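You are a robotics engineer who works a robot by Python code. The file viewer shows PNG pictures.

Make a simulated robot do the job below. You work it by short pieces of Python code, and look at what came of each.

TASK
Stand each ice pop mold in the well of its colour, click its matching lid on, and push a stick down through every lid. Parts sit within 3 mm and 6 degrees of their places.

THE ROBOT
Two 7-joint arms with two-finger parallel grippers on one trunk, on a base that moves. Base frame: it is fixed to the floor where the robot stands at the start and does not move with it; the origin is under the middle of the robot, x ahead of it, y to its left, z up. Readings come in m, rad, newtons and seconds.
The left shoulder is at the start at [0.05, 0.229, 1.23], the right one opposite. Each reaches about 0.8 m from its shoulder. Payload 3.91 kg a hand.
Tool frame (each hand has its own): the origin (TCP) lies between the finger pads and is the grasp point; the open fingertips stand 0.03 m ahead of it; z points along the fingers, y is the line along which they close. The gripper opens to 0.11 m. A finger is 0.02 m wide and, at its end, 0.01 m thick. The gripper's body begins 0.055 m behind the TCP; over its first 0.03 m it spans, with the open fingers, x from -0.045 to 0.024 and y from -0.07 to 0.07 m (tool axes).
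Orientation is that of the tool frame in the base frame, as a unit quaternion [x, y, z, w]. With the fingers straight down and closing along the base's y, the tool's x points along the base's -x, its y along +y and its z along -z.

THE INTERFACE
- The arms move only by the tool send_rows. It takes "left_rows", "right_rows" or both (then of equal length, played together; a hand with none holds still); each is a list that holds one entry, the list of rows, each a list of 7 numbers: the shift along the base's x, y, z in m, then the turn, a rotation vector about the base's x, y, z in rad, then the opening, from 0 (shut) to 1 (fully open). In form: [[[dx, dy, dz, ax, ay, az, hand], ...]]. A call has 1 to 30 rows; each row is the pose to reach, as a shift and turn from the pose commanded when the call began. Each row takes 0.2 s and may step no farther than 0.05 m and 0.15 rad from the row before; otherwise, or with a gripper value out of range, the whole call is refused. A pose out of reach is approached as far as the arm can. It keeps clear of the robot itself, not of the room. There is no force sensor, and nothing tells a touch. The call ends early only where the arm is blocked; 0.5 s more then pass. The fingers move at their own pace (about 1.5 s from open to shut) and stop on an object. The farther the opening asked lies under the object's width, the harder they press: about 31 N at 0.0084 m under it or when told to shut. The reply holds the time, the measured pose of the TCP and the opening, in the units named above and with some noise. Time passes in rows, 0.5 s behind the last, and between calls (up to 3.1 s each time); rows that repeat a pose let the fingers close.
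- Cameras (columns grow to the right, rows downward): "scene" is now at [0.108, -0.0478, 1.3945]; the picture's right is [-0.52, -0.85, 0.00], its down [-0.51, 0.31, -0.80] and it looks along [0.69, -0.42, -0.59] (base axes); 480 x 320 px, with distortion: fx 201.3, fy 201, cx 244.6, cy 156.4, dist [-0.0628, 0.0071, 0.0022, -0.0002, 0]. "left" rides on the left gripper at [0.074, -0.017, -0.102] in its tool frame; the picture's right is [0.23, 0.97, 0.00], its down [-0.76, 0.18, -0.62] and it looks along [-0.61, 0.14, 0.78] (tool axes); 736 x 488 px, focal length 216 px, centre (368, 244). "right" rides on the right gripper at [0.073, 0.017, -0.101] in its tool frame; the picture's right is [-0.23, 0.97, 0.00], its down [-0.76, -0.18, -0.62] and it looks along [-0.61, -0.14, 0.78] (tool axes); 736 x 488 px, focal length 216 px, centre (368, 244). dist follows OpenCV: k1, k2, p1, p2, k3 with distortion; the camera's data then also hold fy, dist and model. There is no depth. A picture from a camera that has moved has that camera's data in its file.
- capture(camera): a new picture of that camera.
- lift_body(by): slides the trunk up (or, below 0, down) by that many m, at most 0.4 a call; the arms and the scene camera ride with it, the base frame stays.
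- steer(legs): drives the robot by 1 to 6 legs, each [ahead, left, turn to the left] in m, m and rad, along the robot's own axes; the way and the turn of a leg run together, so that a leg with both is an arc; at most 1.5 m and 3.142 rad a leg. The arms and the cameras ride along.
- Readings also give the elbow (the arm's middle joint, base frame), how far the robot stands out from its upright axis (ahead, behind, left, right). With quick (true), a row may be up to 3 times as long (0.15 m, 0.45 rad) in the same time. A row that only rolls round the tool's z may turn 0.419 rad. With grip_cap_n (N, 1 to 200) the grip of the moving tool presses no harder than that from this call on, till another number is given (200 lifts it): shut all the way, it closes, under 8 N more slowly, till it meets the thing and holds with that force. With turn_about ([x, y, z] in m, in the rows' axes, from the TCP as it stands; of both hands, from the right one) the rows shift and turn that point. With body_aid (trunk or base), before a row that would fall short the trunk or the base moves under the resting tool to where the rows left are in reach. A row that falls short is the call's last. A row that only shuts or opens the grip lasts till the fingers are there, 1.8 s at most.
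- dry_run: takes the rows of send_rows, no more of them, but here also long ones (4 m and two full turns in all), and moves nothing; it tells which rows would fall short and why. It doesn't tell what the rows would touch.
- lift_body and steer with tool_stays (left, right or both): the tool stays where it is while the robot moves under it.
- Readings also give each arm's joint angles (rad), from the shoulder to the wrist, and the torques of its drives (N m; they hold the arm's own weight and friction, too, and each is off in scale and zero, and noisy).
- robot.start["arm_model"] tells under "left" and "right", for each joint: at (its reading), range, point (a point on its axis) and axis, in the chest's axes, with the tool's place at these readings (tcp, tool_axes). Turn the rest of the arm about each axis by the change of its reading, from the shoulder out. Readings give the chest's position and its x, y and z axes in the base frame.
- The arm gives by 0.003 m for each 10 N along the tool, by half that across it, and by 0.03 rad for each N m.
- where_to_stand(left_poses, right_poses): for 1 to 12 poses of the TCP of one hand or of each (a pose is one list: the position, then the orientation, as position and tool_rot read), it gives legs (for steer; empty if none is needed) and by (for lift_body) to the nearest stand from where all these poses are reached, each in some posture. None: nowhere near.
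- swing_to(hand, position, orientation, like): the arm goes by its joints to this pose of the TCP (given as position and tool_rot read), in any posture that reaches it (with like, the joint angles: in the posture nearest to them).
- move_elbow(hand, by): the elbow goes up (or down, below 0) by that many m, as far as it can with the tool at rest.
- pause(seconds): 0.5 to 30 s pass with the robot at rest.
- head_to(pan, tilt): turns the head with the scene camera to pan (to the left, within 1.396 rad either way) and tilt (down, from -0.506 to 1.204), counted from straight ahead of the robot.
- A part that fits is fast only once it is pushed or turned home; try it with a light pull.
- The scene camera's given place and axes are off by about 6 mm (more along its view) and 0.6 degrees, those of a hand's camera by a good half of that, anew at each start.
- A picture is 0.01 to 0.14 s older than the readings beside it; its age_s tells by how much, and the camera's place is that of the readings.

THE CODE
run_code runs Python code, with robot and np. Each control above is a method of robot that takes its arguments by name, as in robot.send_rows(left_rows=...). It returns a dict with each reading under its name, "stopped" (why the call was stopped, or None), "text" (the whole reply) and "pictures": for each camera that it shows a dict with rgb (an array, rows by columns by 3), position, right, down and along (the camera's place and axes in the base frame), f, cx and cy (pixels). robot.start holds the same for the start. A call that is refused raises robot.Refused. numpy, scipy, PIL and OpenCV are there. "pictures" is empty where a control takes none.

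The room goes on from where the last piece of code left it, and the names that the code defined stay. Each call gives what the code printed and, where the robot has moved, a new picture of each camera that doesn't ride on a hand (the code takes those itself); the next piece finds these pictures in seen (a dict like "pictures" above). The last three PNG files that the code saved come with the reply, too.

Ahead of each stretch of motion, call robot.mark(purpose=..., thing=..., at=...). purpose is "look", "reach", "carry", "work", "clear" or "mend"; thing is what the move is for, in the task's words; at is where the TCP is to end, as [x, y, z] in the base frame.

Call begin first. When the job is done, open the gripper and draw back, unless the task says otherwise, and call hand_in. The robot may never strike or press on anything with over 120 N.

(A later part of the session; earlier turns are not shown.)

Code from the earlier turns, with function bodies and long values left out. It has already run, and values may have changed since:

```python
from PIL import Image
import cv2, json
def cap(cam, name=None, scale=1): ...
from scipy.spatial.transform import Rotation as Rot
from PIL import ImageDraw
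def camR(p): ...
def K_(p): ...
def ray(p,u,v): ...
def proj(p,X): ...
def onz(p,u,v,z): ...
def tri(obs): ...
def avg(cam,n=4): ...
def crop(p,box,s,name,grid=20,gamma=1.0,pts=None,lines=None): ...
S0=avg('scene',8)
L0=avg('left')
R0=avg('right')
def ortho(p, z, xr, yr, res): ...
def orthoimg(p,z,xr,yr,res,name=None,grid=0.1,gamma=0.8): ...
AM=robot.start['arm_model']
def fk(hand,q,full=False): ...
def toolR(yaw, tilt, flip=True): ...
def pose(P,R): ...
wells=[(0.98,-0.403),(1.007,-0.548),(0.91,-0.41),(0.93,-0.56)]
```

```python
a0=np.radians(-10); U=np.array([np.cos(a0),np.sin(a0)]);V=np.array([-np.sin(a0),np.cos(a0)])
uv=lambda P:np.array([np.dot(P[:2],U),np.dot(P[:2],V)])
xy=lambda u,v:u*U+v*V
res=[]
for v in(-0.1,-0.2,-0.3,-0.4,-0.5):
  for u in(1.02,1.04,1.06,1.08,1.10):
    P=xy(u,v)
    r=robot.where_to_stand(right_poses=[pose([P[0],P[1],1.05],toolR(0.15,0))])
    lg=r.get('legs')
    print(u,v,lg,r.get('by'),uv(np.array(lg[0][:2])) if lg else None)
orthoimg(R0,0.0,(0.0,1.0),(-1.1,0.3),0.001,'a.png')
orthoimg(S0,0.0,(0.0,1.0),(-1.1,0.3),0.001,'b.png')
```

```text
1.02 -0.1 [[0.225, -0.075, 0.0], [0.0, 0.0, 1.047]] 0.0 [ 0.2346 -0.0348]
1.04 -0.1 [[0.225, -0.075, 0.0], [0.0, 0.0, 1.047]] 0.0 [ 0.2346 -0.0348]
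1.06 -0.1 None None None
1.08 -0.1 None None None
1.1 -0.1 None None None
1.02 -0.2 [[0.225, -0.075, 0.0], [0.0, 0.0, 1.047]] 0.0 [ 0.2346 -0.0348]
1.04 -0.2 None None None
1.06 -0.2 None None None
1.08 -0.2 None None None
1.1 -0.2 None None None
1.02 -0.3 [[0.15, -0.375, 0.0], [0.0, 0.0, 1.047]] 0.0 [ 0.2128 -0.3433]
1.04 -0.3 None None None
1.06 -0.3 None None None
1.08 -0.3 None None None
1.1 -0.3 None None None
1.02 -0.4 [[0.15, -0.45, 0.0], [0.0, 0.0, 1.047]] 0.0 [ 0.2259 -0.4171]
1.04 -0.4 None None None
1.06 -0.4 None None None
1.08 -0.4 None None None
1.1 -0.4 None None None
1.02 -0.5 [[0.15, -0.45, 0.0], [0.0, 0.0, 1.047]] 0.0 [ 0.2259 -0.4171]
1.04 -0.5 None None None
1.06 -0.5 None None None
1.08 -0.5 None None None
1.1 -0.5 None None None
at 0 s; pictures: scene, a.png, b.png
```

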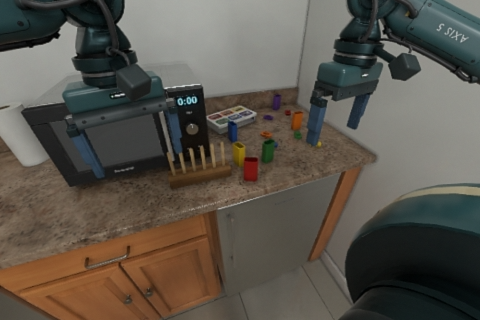

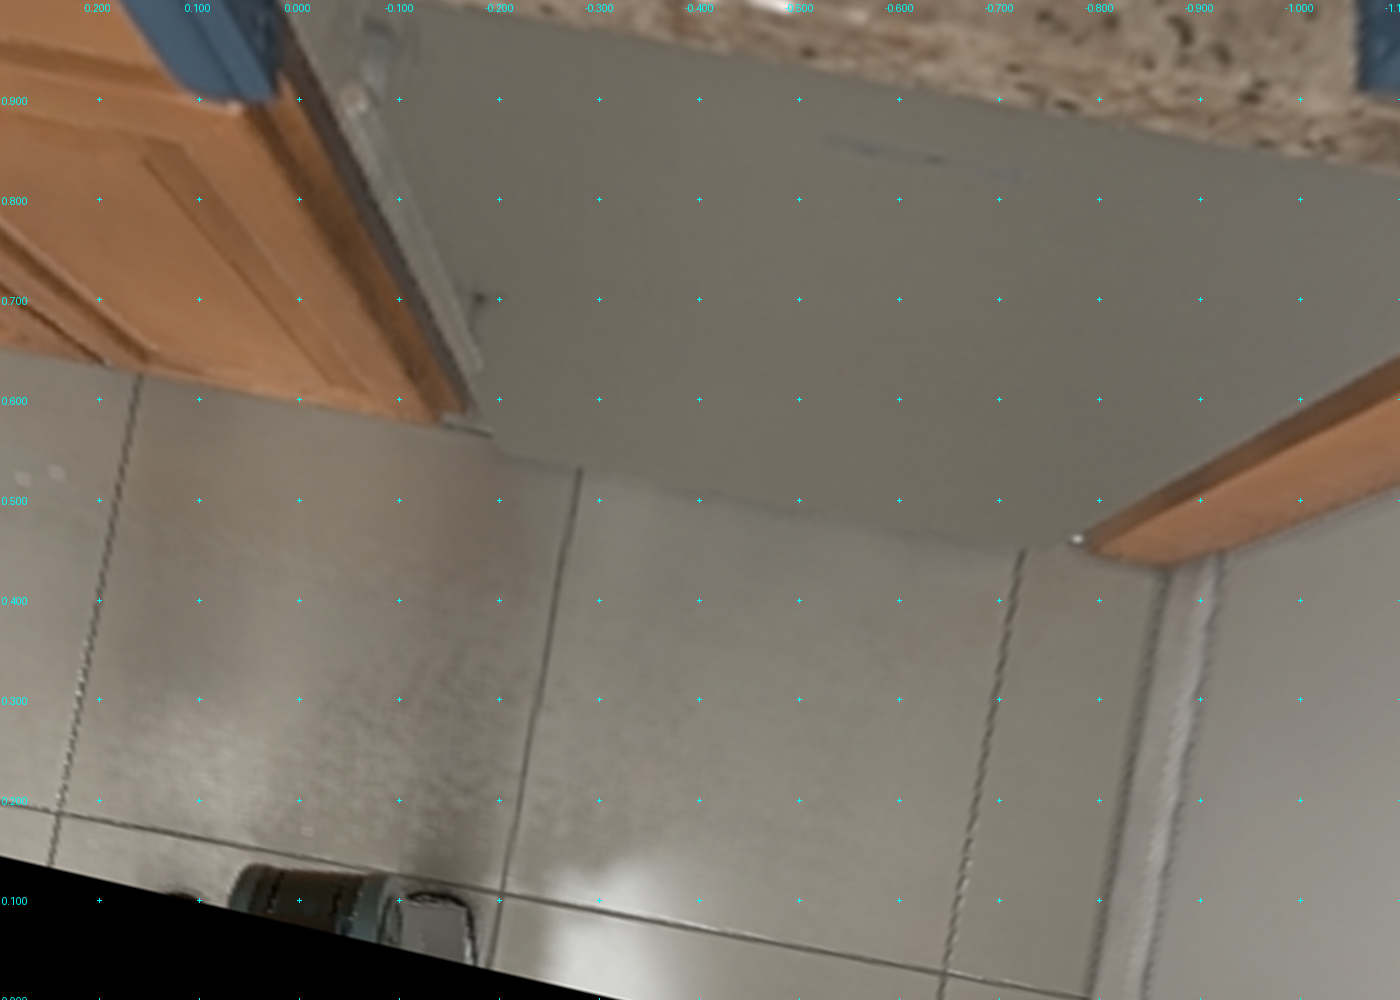

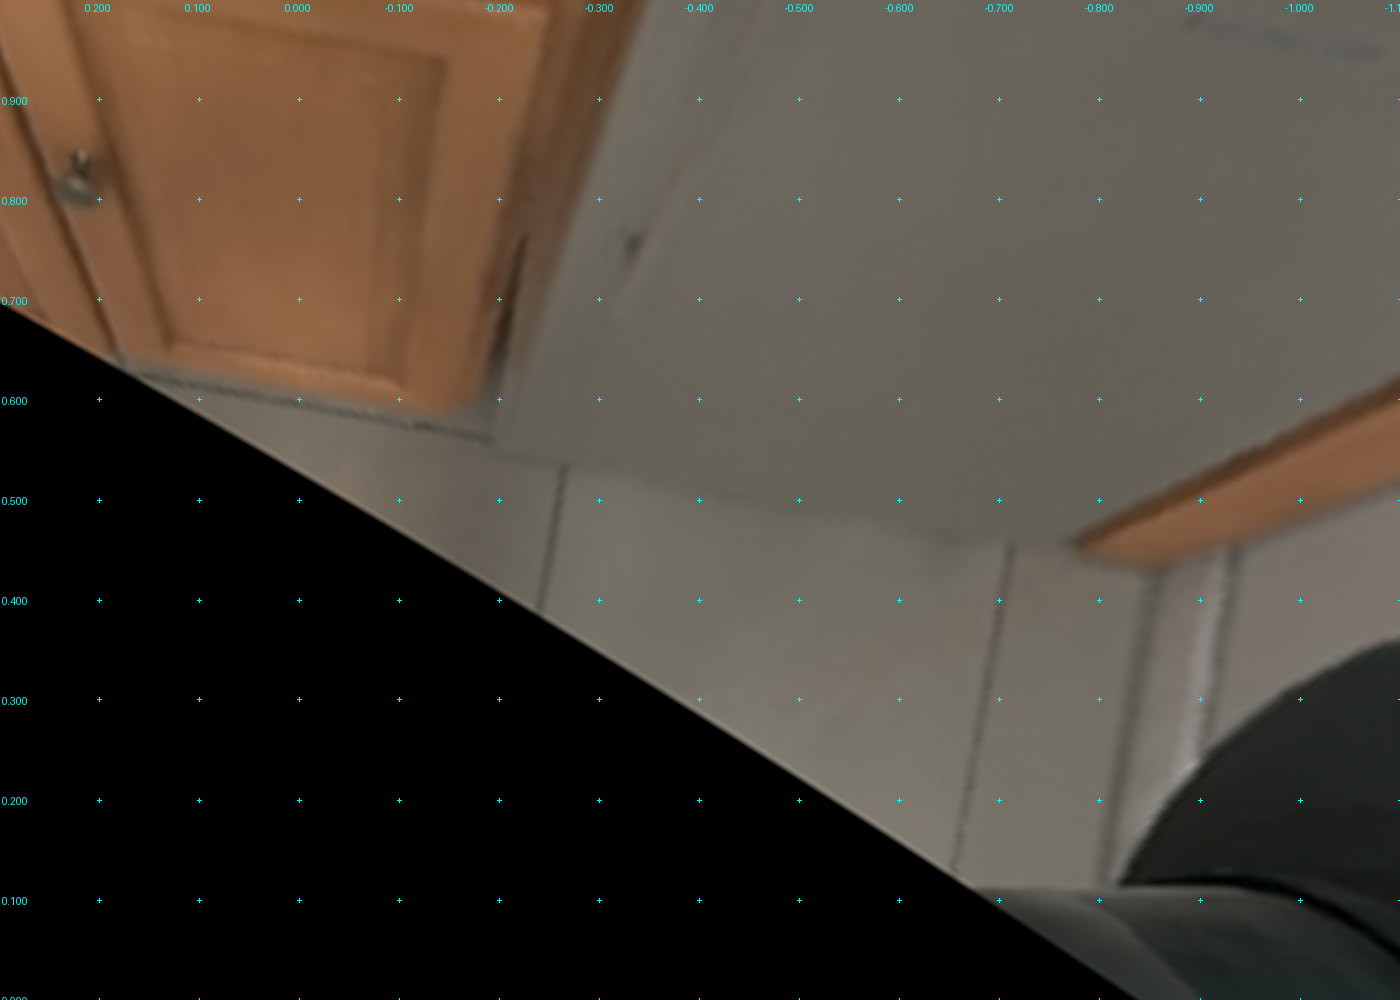

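```python
import time
from scipy.optimize import least_squares
RNG=np.array(AM['right']['range'])
def Rz(a): return Rot.from_rotvec([0,0,a]).as_matrix()
def ik(P,R,chest,head,q0,hand='right',w=0.02):
    Rc=Rz(head); Pl=Rc.T@(np.array(P)-chest); Rl=Rc.T@R
    def f(q):
        p,T=fk(hand,q); return np.r_[(p-Pl)*10,Rot.from_matrix(T@Rl.T).as_rotvec()*2,w*(q-q0)]
    q0=np.clip(q0,RNG[:,0]+1e-3,RNG[:,1]-1e-3)
    s=least_squares(f,q0,bounds=(RNG[:,0],RNG[:,1]),max_nfev=60)
    p,T,pts,_=fk(hand,s.x,True)
    return s.x,np.linalg.norm(p-Pl),Rc@pts[3]+chest
d2r=np.radians
T_={'red':(0.54,-0.345,1.0,-38),'yel':(0.635,-0.35,1.0,95),'grn':(0.595,-0.46,1.0,5),'blu':(0.8,-0.405,1.0,90),'org':(0.735,-0.725,1.0,10),'pur':(0.975,-0.79,1.0,-30),
'wred':(0.98,-0.403,1.0,9),'wyel':(1.007,-0.548,1.0,9),'wyelhi':(1.007,-0.548,1.12,9),'wgrn':(0.91,-0.41,1.0,9),'lyel':(0.58,-0.70,0.94,-40),'lred':(0.885,-0.815,0.94,-30),'lpur':(0.895,-0.69,0.94,30),'stL':(0.66,-0.11,1.04,-10),'stR':(0.63,-0.275,1.04,-10)}
for hd,vv in((45,-0.36),(58,-0.39)):
    c=np.r_[xy(0.205,vv),1.23]; print('heading',hd,c)
    for k,(x,y,z,l) in T_.items():
        q,e,el=ik([x,y,z],toolR(d2r(l),d2r(35)),c,d2r(hd),np.array([0.3,1.2,0.0,1.4,-1.0,1.0,0.6]))
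        print(k,q.round(2),round(e,4),el.round(2))
```

```text
heading 45 [ 0.1394 -0.3901  1.23  ]
red [ 1.51  0.8  -1.8   2.33 -1.88  2.01  3.  ] 0.0001 [ 0.65 -0.5   1.21]
yel [-0.34  1.2   0.28  2.16 -1.64  1.14 -0.46] 0.0 [ 0.53 -0.73  1.12]
grn [ 0.29  1.68 -0.7   2.51 -2.35  1.37  1.78] 0.0382 [ 0.56 -0.73  1.25]
blu [ 0.13  1.33 -0.11  1.52 -1.35  1.18 -0.9 ] 0.0 [ 0.57 -0.71  1.16]
org [ 0.55  2.29 -1.57  1.95 -1.31  0.03  0.25] 0.0 [ 0.44 -0.76  1.39]
pur [ 0.48  1.39 -0.41  0.65 -2.05  0.96  0.59] 0.0001 [ 0.58 -0.7   1.18]
wred [ 0.9   0.98 -0.63  1.04 -2.36  1.15  0.53] 0.0 [ 0.62 -0.59  1.13]
wyel [ 0.78  1.17 -0.51  0.88 -2.09  1.01  0.2 ] 0.0001 [ 0.61 -0.64  1.15]
wyelhi [-0.75  2.03  0.24  0.9  -1.06  0.77  0.18] 0.0001 [ 0.61 -0.63  1.32]
wgrn [ 0.6   1.13 -0.47  1.47 -2.36  1.25  0.77] 0.0 [ 0.6  -0.65  1.12]
lyel [ 0.72  2.19 -1.86  2.47 -2.86  1.02  2.5 ] 0.0001 [ 0.44 -0.78  1.35]
lred [-0.15  1.83 -0.95  1.16 -1.4   0.32  1.05] 0.0001 [ 0.57 -0.72  1.29]
lpur [-0.56  1.12  0.73  1.15 -1.67  0.97 -0.52] 0.0 [ 0.5  -0.76  1.12]
stL [ 1.18  0.34 -1.11  1.47 -2.61  2.01  1.73] 0.0 [ 0.59 -0.38  1.12]
stR [ 1.26  0.88 -1.35  2.16 -2.27  2.01  2.07] 0.0001 [ 0.64 -0.53  1.17]
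heading 58 [ 0.1342 -0.4197  1.23  ]
red [-1.15  2.18  0.82  2.4  -1.73  1.7   3.  ] 0.012 [ 0.66 -0.48  1.29]
yel [ 0.54  1.99 -1.09  2.24 -1.14  0.4  -0.65] 0.0001 [ 0.58 -0.69  1.33]
grn [ 0.59  1.97 -1.15  2.51 -2.29  1.12  1.87] 0.0522 [ 0.58 -0.7   1.32]
blu [ 0.59  1.85 -1.11  1.61 -0.67  0.74 -1.22] 0.0001 [ 0.59 -0.69  1.29]
org [ 0.9   2.51 -1.9   1.96 -1.3   0.12  0.12] 0.0 [ 0.42 -0.77  1.37]
pur [-0.74  1.24  1.04  0.76 -2.23  1.04  0.55] 0.0001 [ 0.58 -0.7   1.16]
wred [ 0.47  1.3  -0.38  1.18 -2.2   1.08  0.67] 0.0 [ 0.64 -0.61  1.16]
wyel [ 0.01  1.67 -0.49  1.01 -1.41  0.63  0.33] 0.0 [ 0.63 -0.65  1.25]
wyelhi [-0.07  1.42  0.54  1.03 -2.08  1.28  0.2 ] 0.0001 [ 0.62 -0.65  1.19]
wgrn [ 0.07  1.68 -0.42  1.57 -2.04  0.86  1.12] 0.0 [ 0.63 -0.65  1.26]
lyel [ 1.15  2.57 -2.24  2.48 -2.86  1.02  2.22] 0.0007 [ 0.38 -0.79  1.32]
lred [ 0.2   1.9  -1.63  1.2  -0.78  0.12  0.65] 0.0 [ 0.6  -0.67  1.31]
lpur [-0.87  0.9   1.14  1.2  -1.7   1.02 -0.55] 0.0 [ 0.5  -0.75  1.11]
stL [ 1.21  0.63 -1.16  1.6  -2.45  2.01  1.88] 0.0 [ 0.63 -0.38  1.14]
stR [-0.74  2.38  0.43  2.26 -1.83  1.31  2.49] 0.0001 [ 0.62 -0.47  1.39]
at 0 s; pictures: none, as the robot has not moved
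```

```python
def ik_all(P,R,chest,head,n=36):
    # analytic S-R-S like sweep over the elbow swivel by numeric refinement
    out=[]
    Rc=Rz(head); Pl=Rc.T@(np.array(P)-chest); Rl=Rc.T@R
    W=Pl-0.19*Rl[:,2]; S=np.array([0.05,-0.229,0]); d=np.linalg.norm(W-S)
    # elbow angle
    def wr(q4): 
        e=np.array([0.02,0,-0.31]); return e+Rot.from_rotvec([0,-q4,0]).apply([-0.02,0,-0.30])
    qs=np.linspace(0.13,2.513,200); ds=np.array([np.linalg.norm(wr(q)) for q in qs]) if not hasattr(ik_all,'ds') else ik_all.ds
    ik_all.ds=ds
    if d>ds[0] or d<ds[-1]: return out
    q4=np.interp(-d,-ds,qs); w0=wr(q4)
    a=(W-S)/d; R0_=Rot.align_vectors([a],[w0/d])[0]
    T0=np.diag([-1.,1,-1])
    for s in np.linspace(-np.pi,np.pi,n,endpoint=False):
        Rs=Rot.from_rotvec(a*s)*R0_
        e=Rs.as_euler('YXZ')
        for e_ in (e,np.array([e[0]+np.pi,np.pi-e[1],e[2]+np.pi])):
            q123=(-e_+np.pi)%(2*np.pi)-np.pi
            if np.any(q123<RNG[:3,0]) or np.any(q123>RNG[:3,1]): continue
            Rw=(Rs*Rot.from_rotvec([0,-q4,0])).inv()*Rot.from_matrix(Rl@T0.T)
            g=Rw.as_euler('ZYZ')
            for g_ in (g,np.array([g[0]+np.pi,-g[1],g[2]+np.pi])):
                q567=(-g_+np.pi)%(2*np.pi)-np.pi
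                q=np.r_[q123,q4,q567]
                m=np.minimum(q-RNG[:,0],RNG[:,1]-q).min()
                if m>0:
                    el=Rc@(S+Rs.apply([0.02,0,-0.31]))+chest
                    out.append((m,q,el))
    return out
import warnings; warnings.filterwarnings('ignore')
o=ik_all([0.9,-0.5,1.0],toolR(0.1,0.6),np.r_[xy(0.205,-0.39),1.23],1.0)
m,q,el=max(o,key=lambda t:t[0]); print(q,Rz(1.0)@fk('right',q)[0]+np.r_[xy(0.205,-0.39),1.23],Rz(1.0)@fk('right',q)[1]-toolR(0.1,0.6))
T2={'red':(0.54,-0.345,1.0,-38,30),'red2':(0.54,-0.345,1.0,142,30),'yel':(0.635,-0.35,1.0,95,30),'grn':(0.595,-0.46,1.0,5,20),'grn2':(0.595,-0.46,1.0,185,20),'blu':(0.8,-0.405,1.0,90,25),'org':(0.735,-0.725,1.0,10,30),'pur':(0.975,-0.79,1.0,-30,35),
'wred':(0.98,-0.403,1.0,9,30),'wyel':(1.007,-0.548,1.0,9,30),'wgrn':(0.91,-0.41,1.0,9,20),'lyel':(0.58,-0.70,0.945,-40,30),'lblu':(0.665,-0.53,0.945,-10,25),'lred':(0.885,-0.815,0.945,-30,30),'stL':(0.66,-0.11,1.04,-10,30),'stR':(0.63,-0.275,1.04,-10,30)}
for hd,uu,vv,zz in((45,0.205,-0.36,1.28),(58,0.205,-0.39,1.28),(58,0.205,-0.45,1.28),(45,0.205,-0.42,1.28),(35,0.205,-0.36,1.28),(70,0.205,-0.45,1.28)):
    c=np.r_[xy(uu,vv),zz]; s=''
    for k,(x,y,z,l,t) in T2.items():
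        o=[a for a in ik_all([x,y,z],toolR(d2r(l),d2r(t)),c,d2r(hd),24) if a[2][2]>1.12]
        s+=' %s:%s'%(k,'%.2f'%max(a[0] for a in o) if o else '--')
    print(hd,uu,vv,zz,s)
```

```text
[ 1.0181  1.8082 -1.3883  1.6397  1.1355 -0.8114 -2.1185] [ 0.9 -0.5  1. ] [[ 0.0001  0.0001 -0.0001]
 [ 0.      0.      0.0001]
 [-0.0001 -0.0001 -0.0001]]
45 0.205 -0.36 1.28  red:0.22 red2:0.35 yel:0.40 grn:-- grn2:0.44 blu:1.00 org:0.61 pur:0.49 wred:0.83 wyel:0.63 wgrn:0.93 lyel:0.16 lblu:0.26 lred:0.90 stL:0.56 stR:0.40
58 0.205 -0.39 1.28  red:0.14 red2:0.27 yel:0.32 grn:-- grn2:0.36 blu:0.80 org:0.64 pur:0.63 wred:0.91 wyel:0.80 wgrn:0.85 lyel:0.15 lblu:0.20 lred:0.80 stL:0.44 stR:0.31
58 0.205 -0.45 1.28  red:0.25 red2:0.39 yel:0.42 grn:0.01 grn2:0.45 blu:1.01 org:0.53 pur:0.76 wred:0.82 wyel:0.74 wgrn:0.91 lyel:0.08 lblu:0.24 lred:0.77 stL:0.47 stR:0.43
45 0.205 -0.42 1.28  red:0.40 red2:0.48 yel:0.51 grn:0.09 grn2:0.54 blu:0.99 org:0.56 pur:0.62 wred:0.59 wyel:0.51 wgrn:0.90 lyel:0.11 lblu:0.31 lred:0.69 stL:0.56 stR:0.41
35 0.205 -0.36 1.28  red:0.36 red2:0.48 yel:0.53 grn:0.10 grn2:0.56 blu:0.92 org:0.63 pur:-- wred:0.47 wyel:-- wgrn:0.88 lyel:0.17 lblu:0.34 lred:0.89 stL:0.52 stR:0.47
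70 0.205 -0.45 1.28  red:0.17 red2:0.28 yel:0.33 grn:-- grn2:0.36 blu:0.68 org:0.60 pur:0.69 wred:1.00 wyel:0.82 wgrn:0.91 lyel:0.13 lblu:0.20 lred:0.60 stL:0.51 stR:0.34
at 0 s; pictures: none, as the robot has not moved
```

```python
D=xy(0.203,-0.42); th=d2r(47)
tw=Rz(-th/2)[:2,:2]@D/(np.sin(th/2)/(th/2)); print(D,tw)
tcp=np.r_[D,0]+Rz(th)@np.array([0.3007,-0.3744,1.2267])
robot.mark(purpose='reach',thing='ice pop molds',at=[float(v) for v in tcp])
r=robot.steer(legs=[[float(tw[0]),float(tw[1]),float(th)]])
print(r['text'])
r=robot.head_to(pan=-0.95,tilt=0.62); print(r['text'])
S1=avg('scene',8);R1=avg('right');L1=avg('left')
crop(S1,(0,0,480,320),3,'a.png',20,0.8);crop(R1,(0,0,736,488),2,'b.png',40,0.8);crop(L1,(0,0,736,488),2,'c.png',40,0.8)
```

```text
[ 0.127  -0.4489] [-0.0643 -0.4755]
t: 4.8
left_position: [0.4408, -0.1765, 1.2205]
left_tool_rot: [-0.398, 0.917, 0.0, 0.0]
left_grip_width: 0.1099
left_joint angles: [2.054, 0.098, -1.602, 1.412, -1.098, 1.662, -1.813]
left_joint torques: [11.83, 2.54, 5.15, -3.05, 0.01, -0.09, 0.11]
left_elbow: [0.1719, -0.0449, 1.3746]
right_position: [0.6028, -0.4849, 1.228]
right_tool_rot: [-0.398, 0.917, -0.001, 0.0]
right_grip_width: 0.1099
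right_joint angles: [-0.002, 1.796, 0.541, 2.072, -1.091, 1.909, -2.494]
right_joint torques: [4.92, 8.32, 3.32, -1.69, 0.04, -0.11, -0.1]
right_elbow: [0.5558, -0.7607, 1.3064]
trunk travel left (down, up): [-0.45, 0.053]
robot x, y, heading: [0.1247, -0.445, 0.814]
stands out: [0.459, 0.295, 0.295, 0.597]
chest position: [0.1233, -0.4475, 1.2302]
chest axes: [[0.6842, 0.7293, -0.0002], [-0.7293, 0.6842, -0.0003], [-0.0001, 0.0003, 1.0]]
head pan, tilt: [-0.546, 0.635]
t: 6.0
left_position: [0.441, -0.177, 1.2205]
left_tool_rot: [-0.398, 0.917, 0.0, 0.0]
left_grip_width: 0.1099
left_joint angles: [2.054, 0.098, -1.602, 1.412, -1.098, 1.662, -1.813]
left_joint torques: [12.13, 2.12, 5.07, -2.99, -0.05, -0.04, 0.09]
left_elbow: [0.1719, -0.0449, 1.3746]
right_position: [0.603, -0.4853, 1.2279]
right_tool_rot: [-0.398, 0.917, -0.001, 0.0]
right_grip_width: 0.1099
right_joint angles: [-0.002, 1.796, 0.541, 2.072, -1.091, 1.909, -2.494]
right_joint torques: [4.92, 8.87, 3.16, -1.8, 0.05, -0.09, -0.1]
right_elbow: [0.5558, -0.7607, 1.3064]
trunk travel left (down, up): [-0.45, 0.053]
robot x, y, heading: [0.1249, -0.4451, 0.814]
stands out: [0.459, 0.295, 0.295, 0.597]
chest position: [0.1235, -0.4479, 1.2302]
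chest axes: [[0.6841, 0.7294, 0.0], [-0.7294, 0.6841, 0.0], [0.0, 0.0, 1.0]]
head pan, tilt: [-0.948, 0.618]
at 6 s; pictures: scene, a.png, b.png, c.png
```

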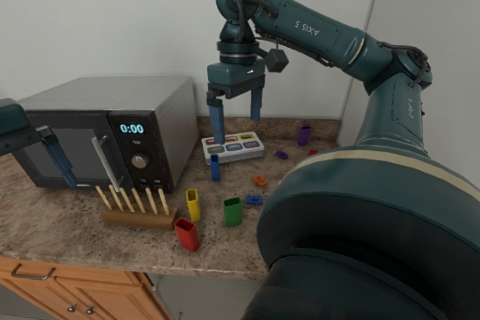

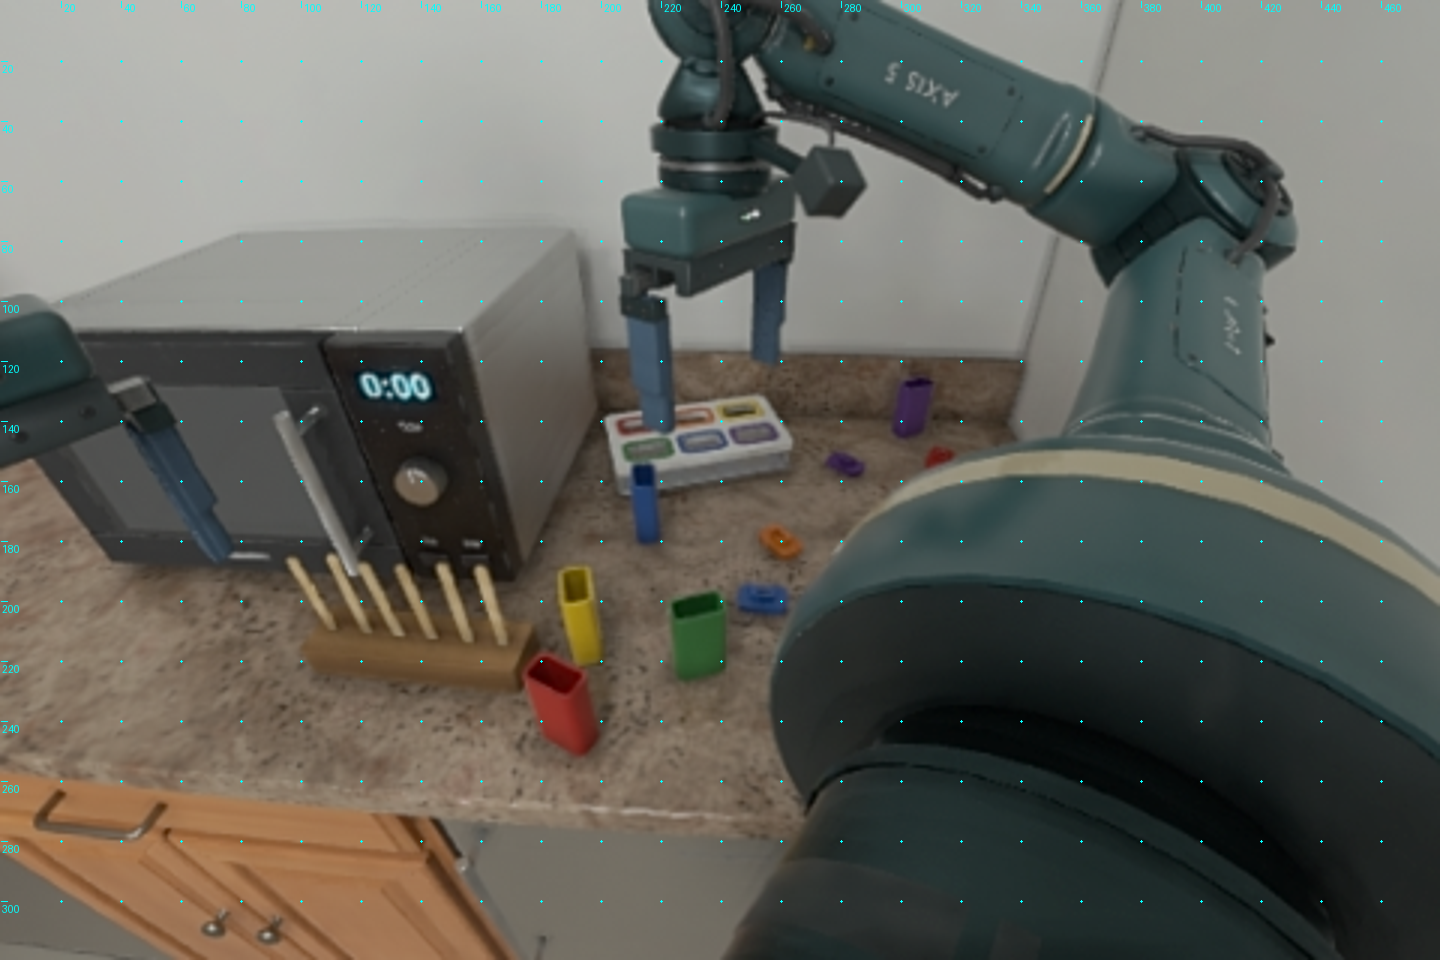

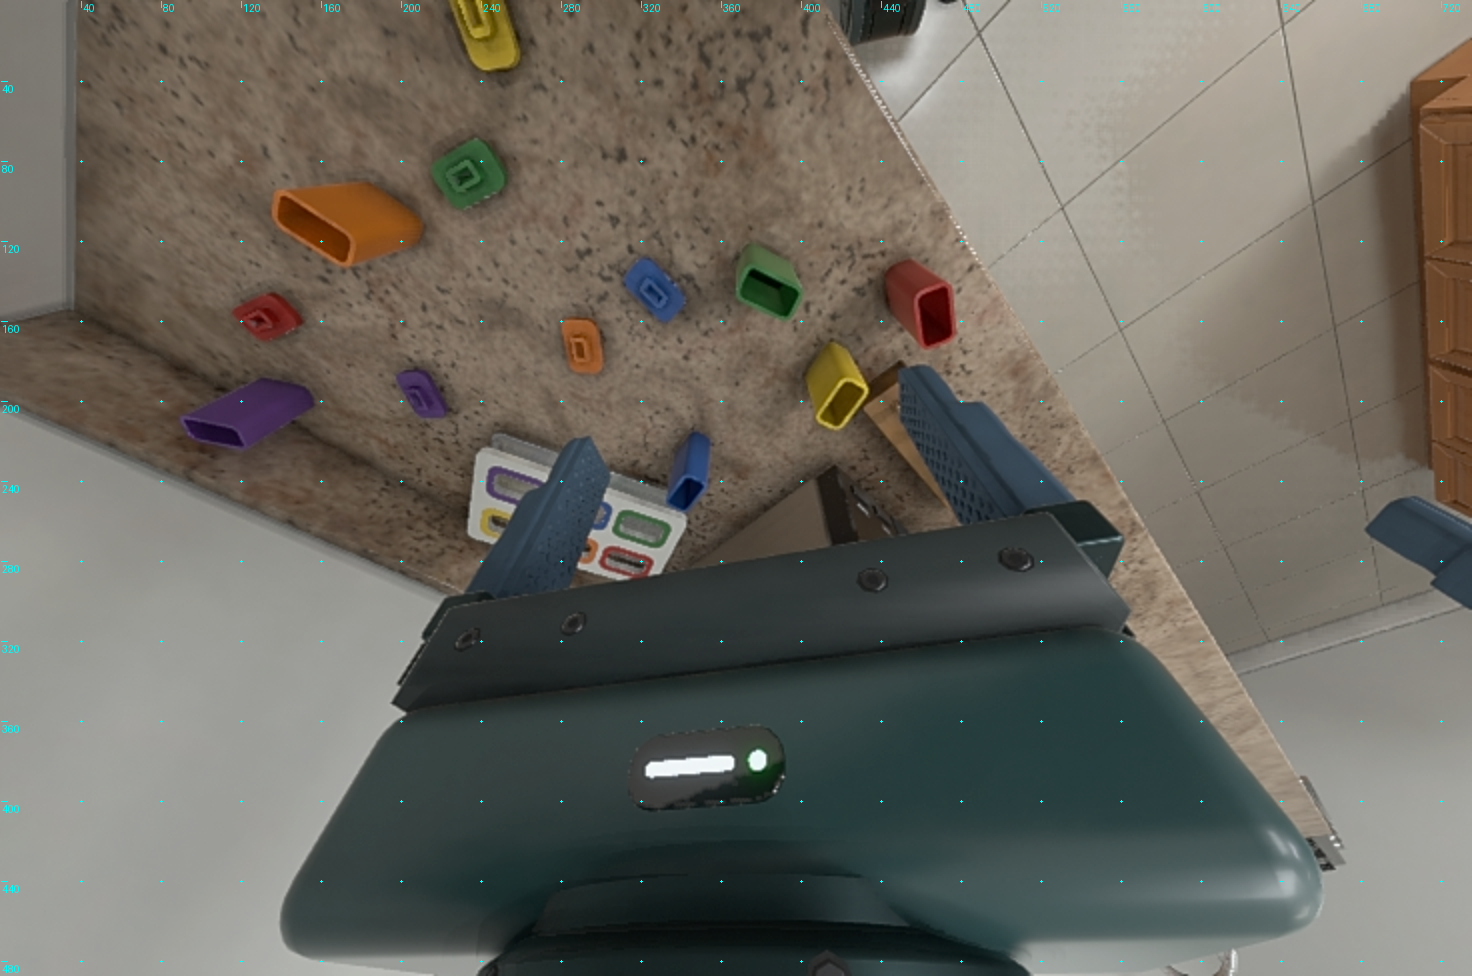

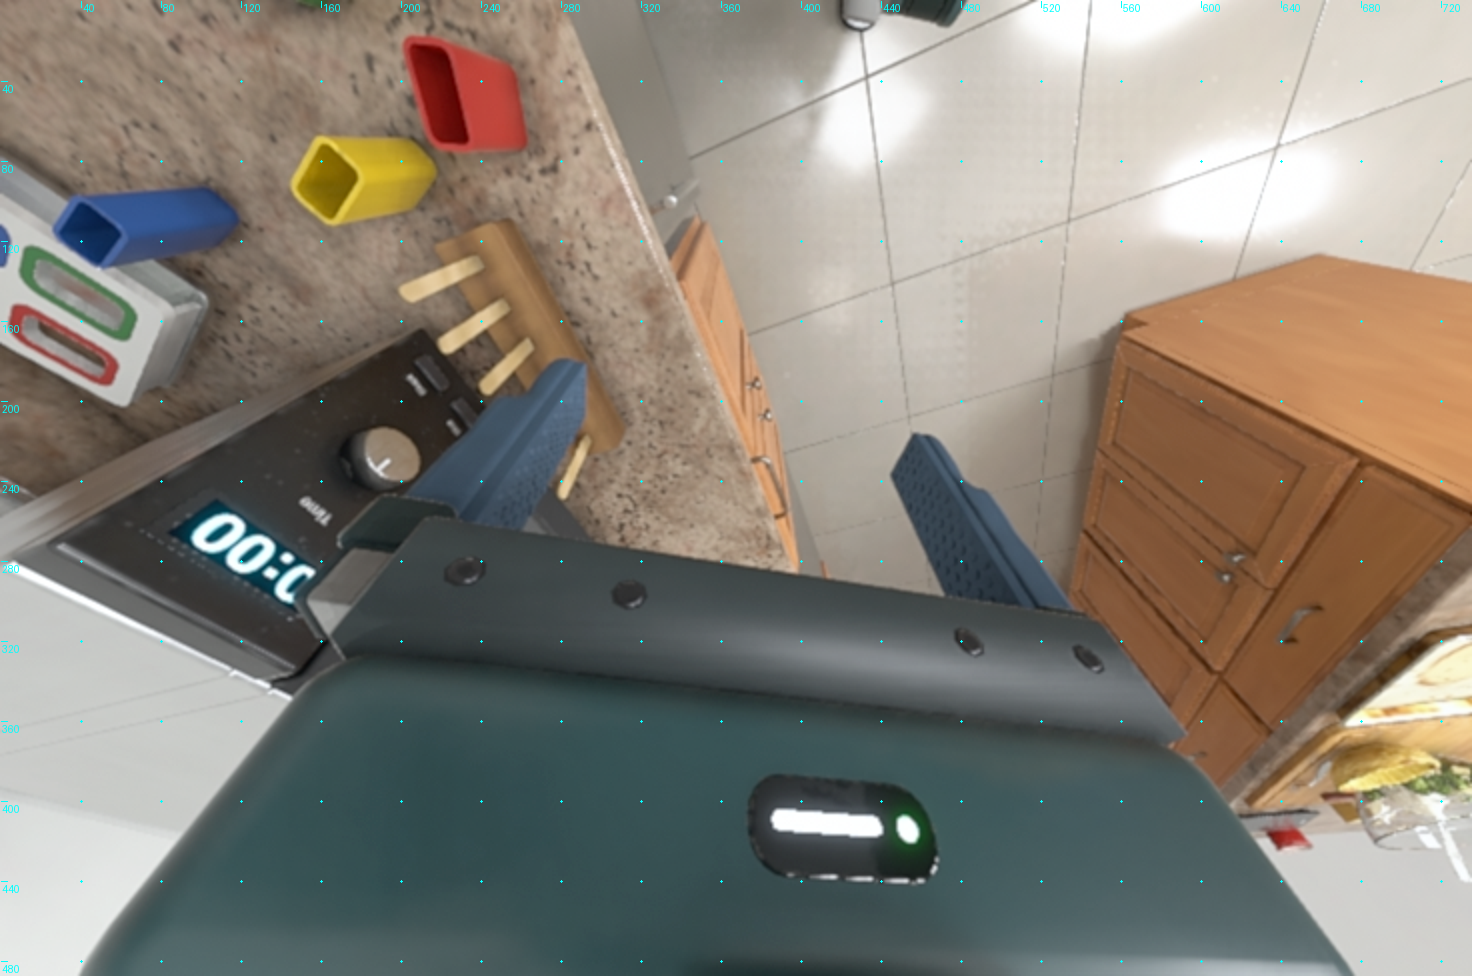

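```python
R1=avg('right',8);L1=avg('left',8)
crop(R1,(80,0,320,230),5,'a.png',20,0.8);crop(R1,(300,110,500,300),6,'b.png',20,0.8);crop(L1,(0,0,320,260),4,'c.png',20,0.8)
for p in (R1,L1,S1): print(p['position'])
```

```text
[ 0.5407 -0.5262  1.3279]
[ 0.4038 -0.2439  1.3225]
[ 0.2362 -0.4385  1.3961]
at 6 s; pictures: a.png, b.png, c.png
```

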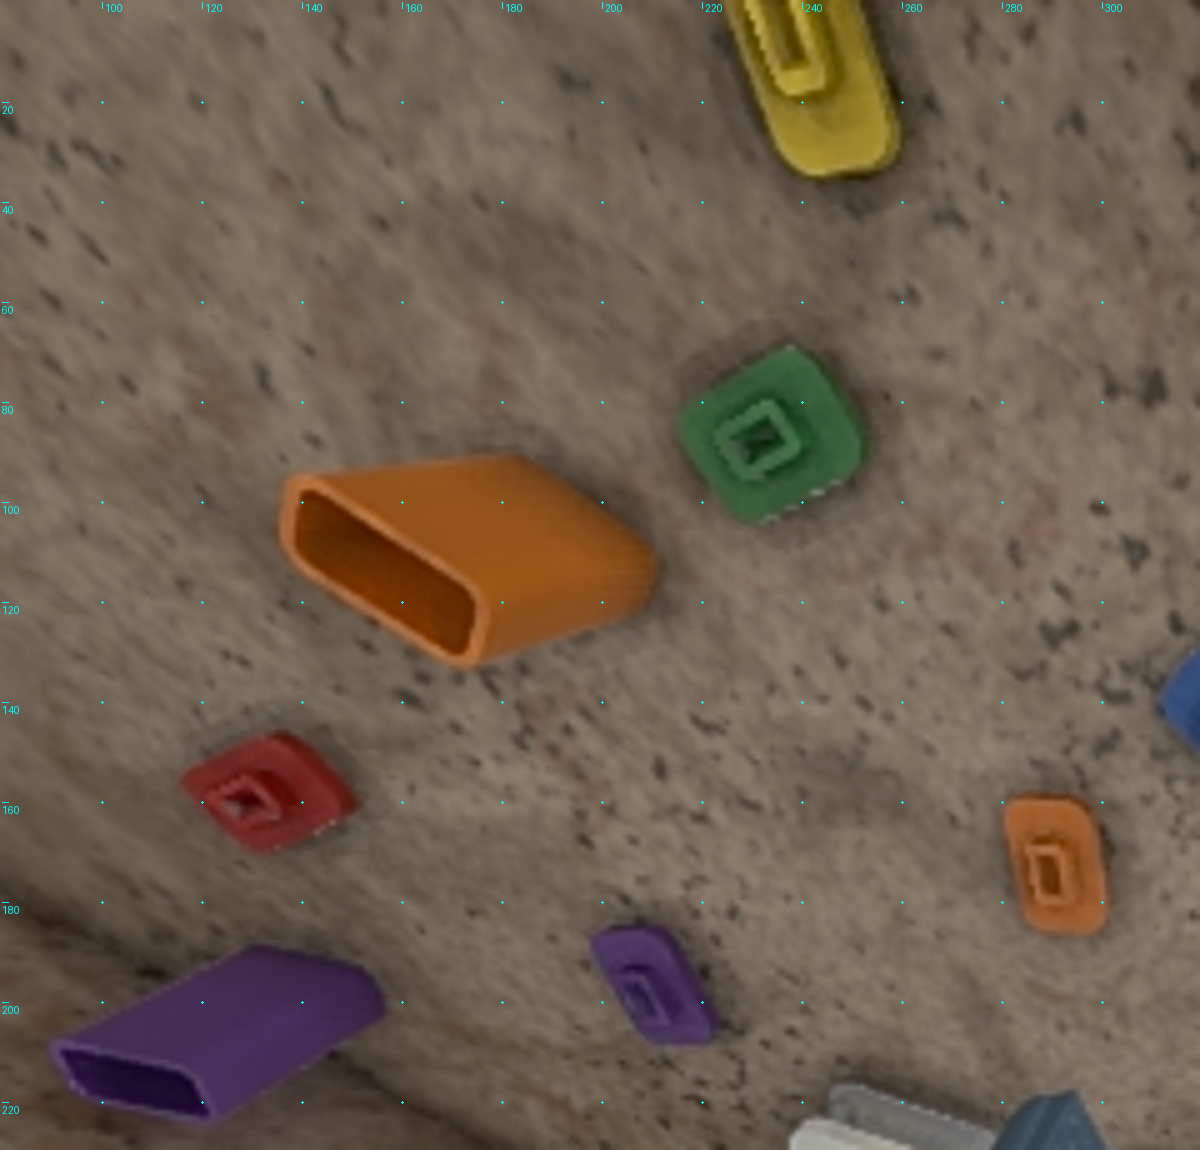

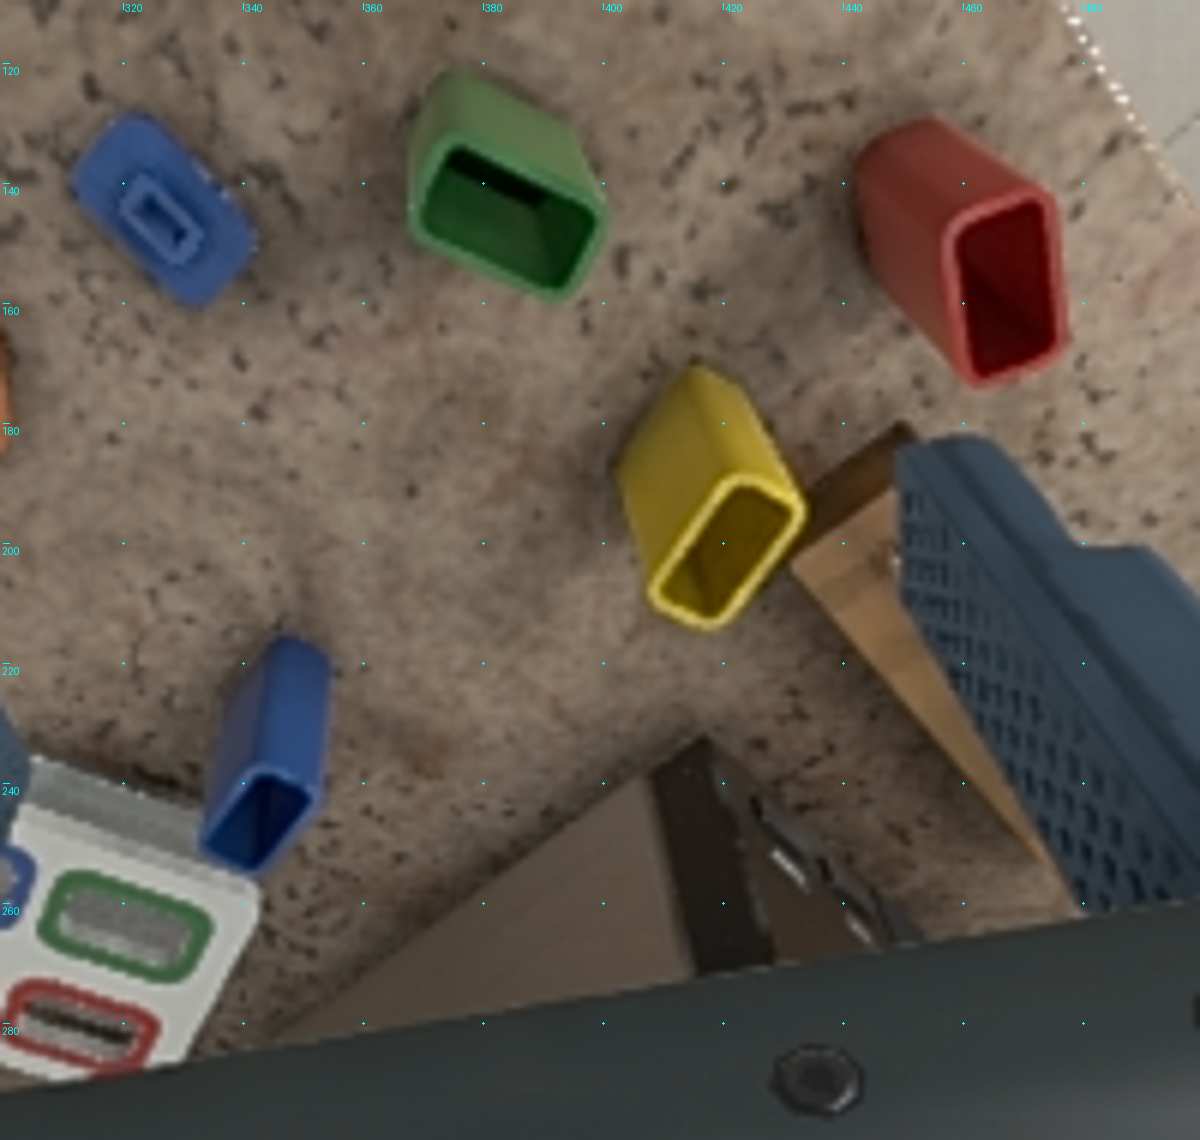

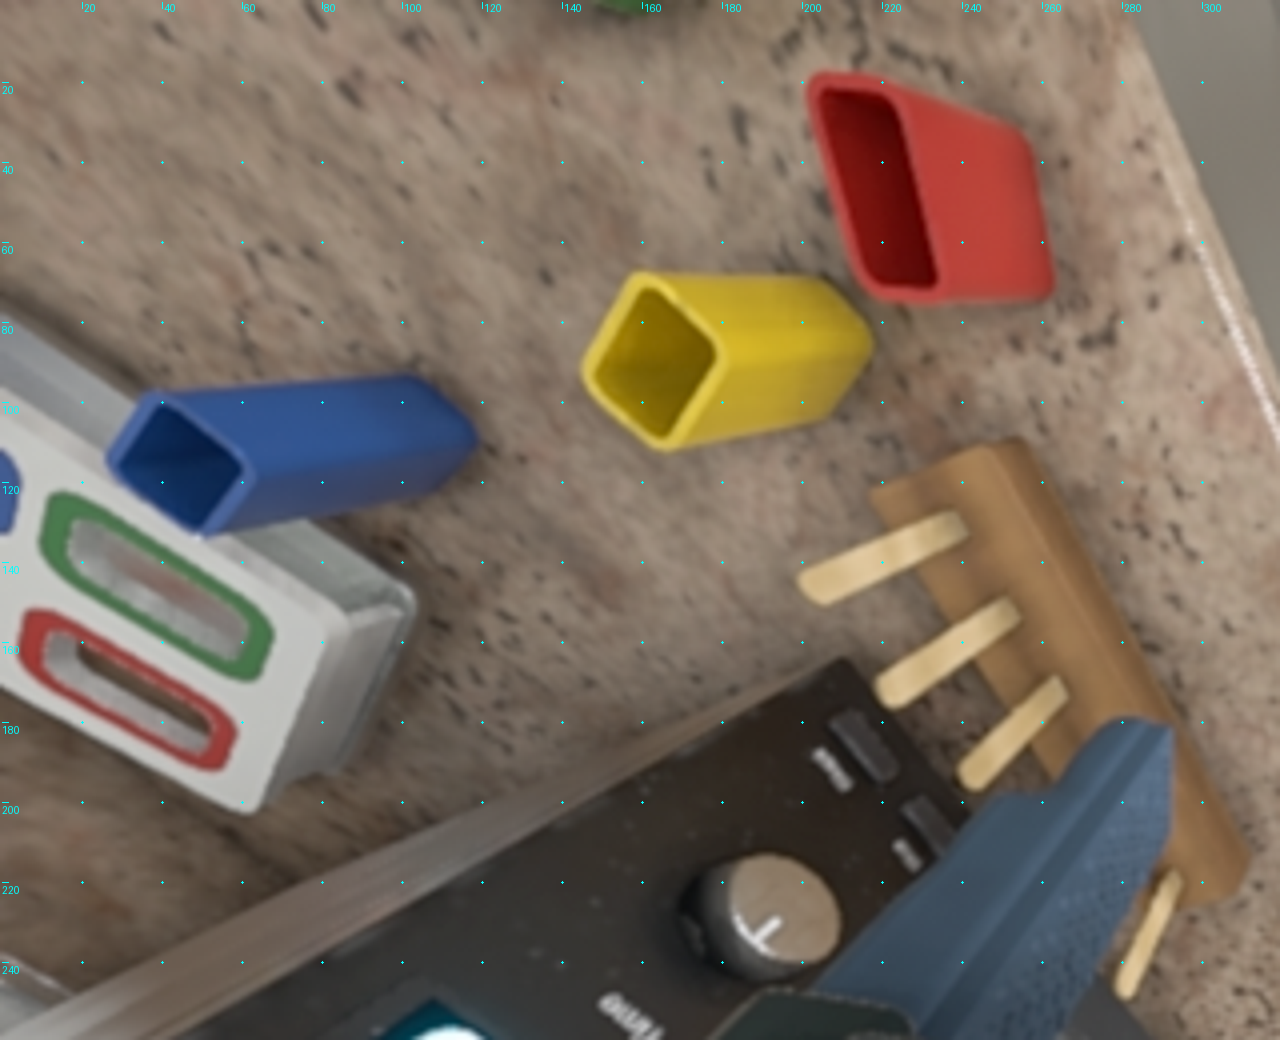

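```python
print('red top',tri([(R1,467,157.6),(L1,219.5,46.5)]))
print('yel top',tri([(R1,420.6,201.5),(L1,163.3,89.8)]))
print('blu top',tri([(R1,342.5,246.5),(L1,45,115)]))
print('grn top',tri([(R1,384.3,146),(R0,361,281),(L0,100,196)]))
print('grn well',tri([(R1,320.3,263.7),(L1,39,146)]))
print('red well',tri([(R1,312.8,280.7),(L1,31.5,172)]))
print('pur top',tri([(R1,107,215.7),(L0,17,303)]))
print('stick R',tri([(L1,202,147),(S1,160,188),(L0,203,243)]))
print('stick L',tri([(L1,280.5,248),(S1,97,186),(L0,305,271)]))
# plane sweep on the texture
def gray(a): return cv2.cvtColor(a,cv2.COLOR_RGB2GRAY).astype(np.float32)
def hp(g,s=6): return cv2.GaussianBlur(g,(0,0),1.0)-cv2.GaussianBlur(g,(0,0),s)
def match(pa,pb,z,c,h=0.03,res=0.001,s=0.012):
    A=hp(gray(ortho(pa,z,(c[0]-h,c[0]+h),(c[1]-h,c[1]+h),res))); B=hp(gray(ortho(pb,z,(c[0]-h-s,c[0]+h+s),(c[1]-h-s,c[1]+h+s),res)))
    m=cv2.matchTemplate(B,A,cv2.TM_CCOEFF_NORMED); i,j=np.unravel_index(m.argmax(),m.shape)
    di=dj=0
    if 0<i<m.shape[0]-1 and 0<j<m.shape[1]-1:
        di=.5*(m[i-1,j]-m[i+1,j])/(m[i-1,j]-2*m[i,j]+m[i+1,j]); dj=.5*(m[i,j-1]-m[i,j+1])/(m[i,j-1]-2*m[i,j]+m[i,j+1])
    return np.array([s-(i+di)*res,s-(j+dj)*res]),m.max()
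for z in (0.905,0.915,0.925):
    print(z,'R1-L1',match(R1,L1,z,(0.69,-0.43)),match(R1,L1,z,(0.56,-0.41),0.02),'R1-R0',match(R1,R0,z,(0.51,-0.52)),'R1-L0',match(R1,L0,z,(0.51,-0.52)))
orthoimg(R1,0.92,(0.45,1.1),(-0.95,-0.25),0.0006,'a.png',0.05)
orthoimg(R1,1.0,(0.45,1.1),(-0.95,-0.25),0.0006,'b.png',0.05)
```

```text
red top (array([ 0.5407, -0.3471,  0.9909]), [array([ 0.5, -1.7]), array([-0.7,  2.2])])
yel top (array([ 0.6345, -0.3559,  0.9928]), [array([ 0.2, -0.9]), array([-0.5,  1.2])])
blu top (array([ 0.7946, -0.418 ,  0.9949]), [array([ 0.1, -0.6]), array([-0.5,  0.7])])
grn top (array([ 0.5979, -0.4597,  0.9901]), [array([ 0.2, -1. ]), array([-0.1,  1. ]), array([ 1.5, -0.4])])
grn well (array([ 0.8962, -0.4238,  0.9612]), [array([-0.,  0.]), array([ 0., -0.])])
red well (array([ 0.9596, -0.4135,  0.9622]), [array([-0. ,  0.1]), array([ 0.1, -0.2])])
pur top (array([ 0.9656, -0.8002,  0.9981]), [array([-0. ,  0.3]), array([-0. , -0.2])])
stick R (array([ 0.6144, -0.2792,  1.0459]), [array([1.7, 3.7]), array([0.7, 0.9]), array([-2. ,  0.1])])
stick L (array([ 0.646 , -0.1129,  1.0434]), [array([2.1, 1.9]), array([1.4, 0.3]), array([-1. ,  0.4])])
0.905 R1-L1 (array([-0.0017, -0.0049]), np.float32(0.77953905)) (array([-0.0041, -0.0037]), np.float32(0.35110086)) R1-R0 (array([ 0.0013, -0.0003]), np.float32(0.9516057)) R1-L0 (array([-0.0021, -0.0043]), np.float32(0.9498305))
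0.915 R1-L1 (array([-0.0049,  0.0016]), np.float32(0.50017107)) (array([-0.0072,  0.0032]), np.float32(0.33632064)) R1-R0 (array([-0.0061,  0.0038]), np.float32(0.9564327)) R1-L0 (array([-0.0069,  0.0068]), np.float32(0.95715284))
0.925 R1-L1 (array([-0.0079,  0.0096]), np.float32(0.38754326)) (array([-0.0098, -0.0052]), np.float32(0.30948657)) R1-R0 (array([-0.012,  0.008]), np.float32(0.80578315)) R1-L0 (array([-0.0002,  0.0062]), np.float32(0.15839045))
at 6 s; pictures: a.png, b.png
```

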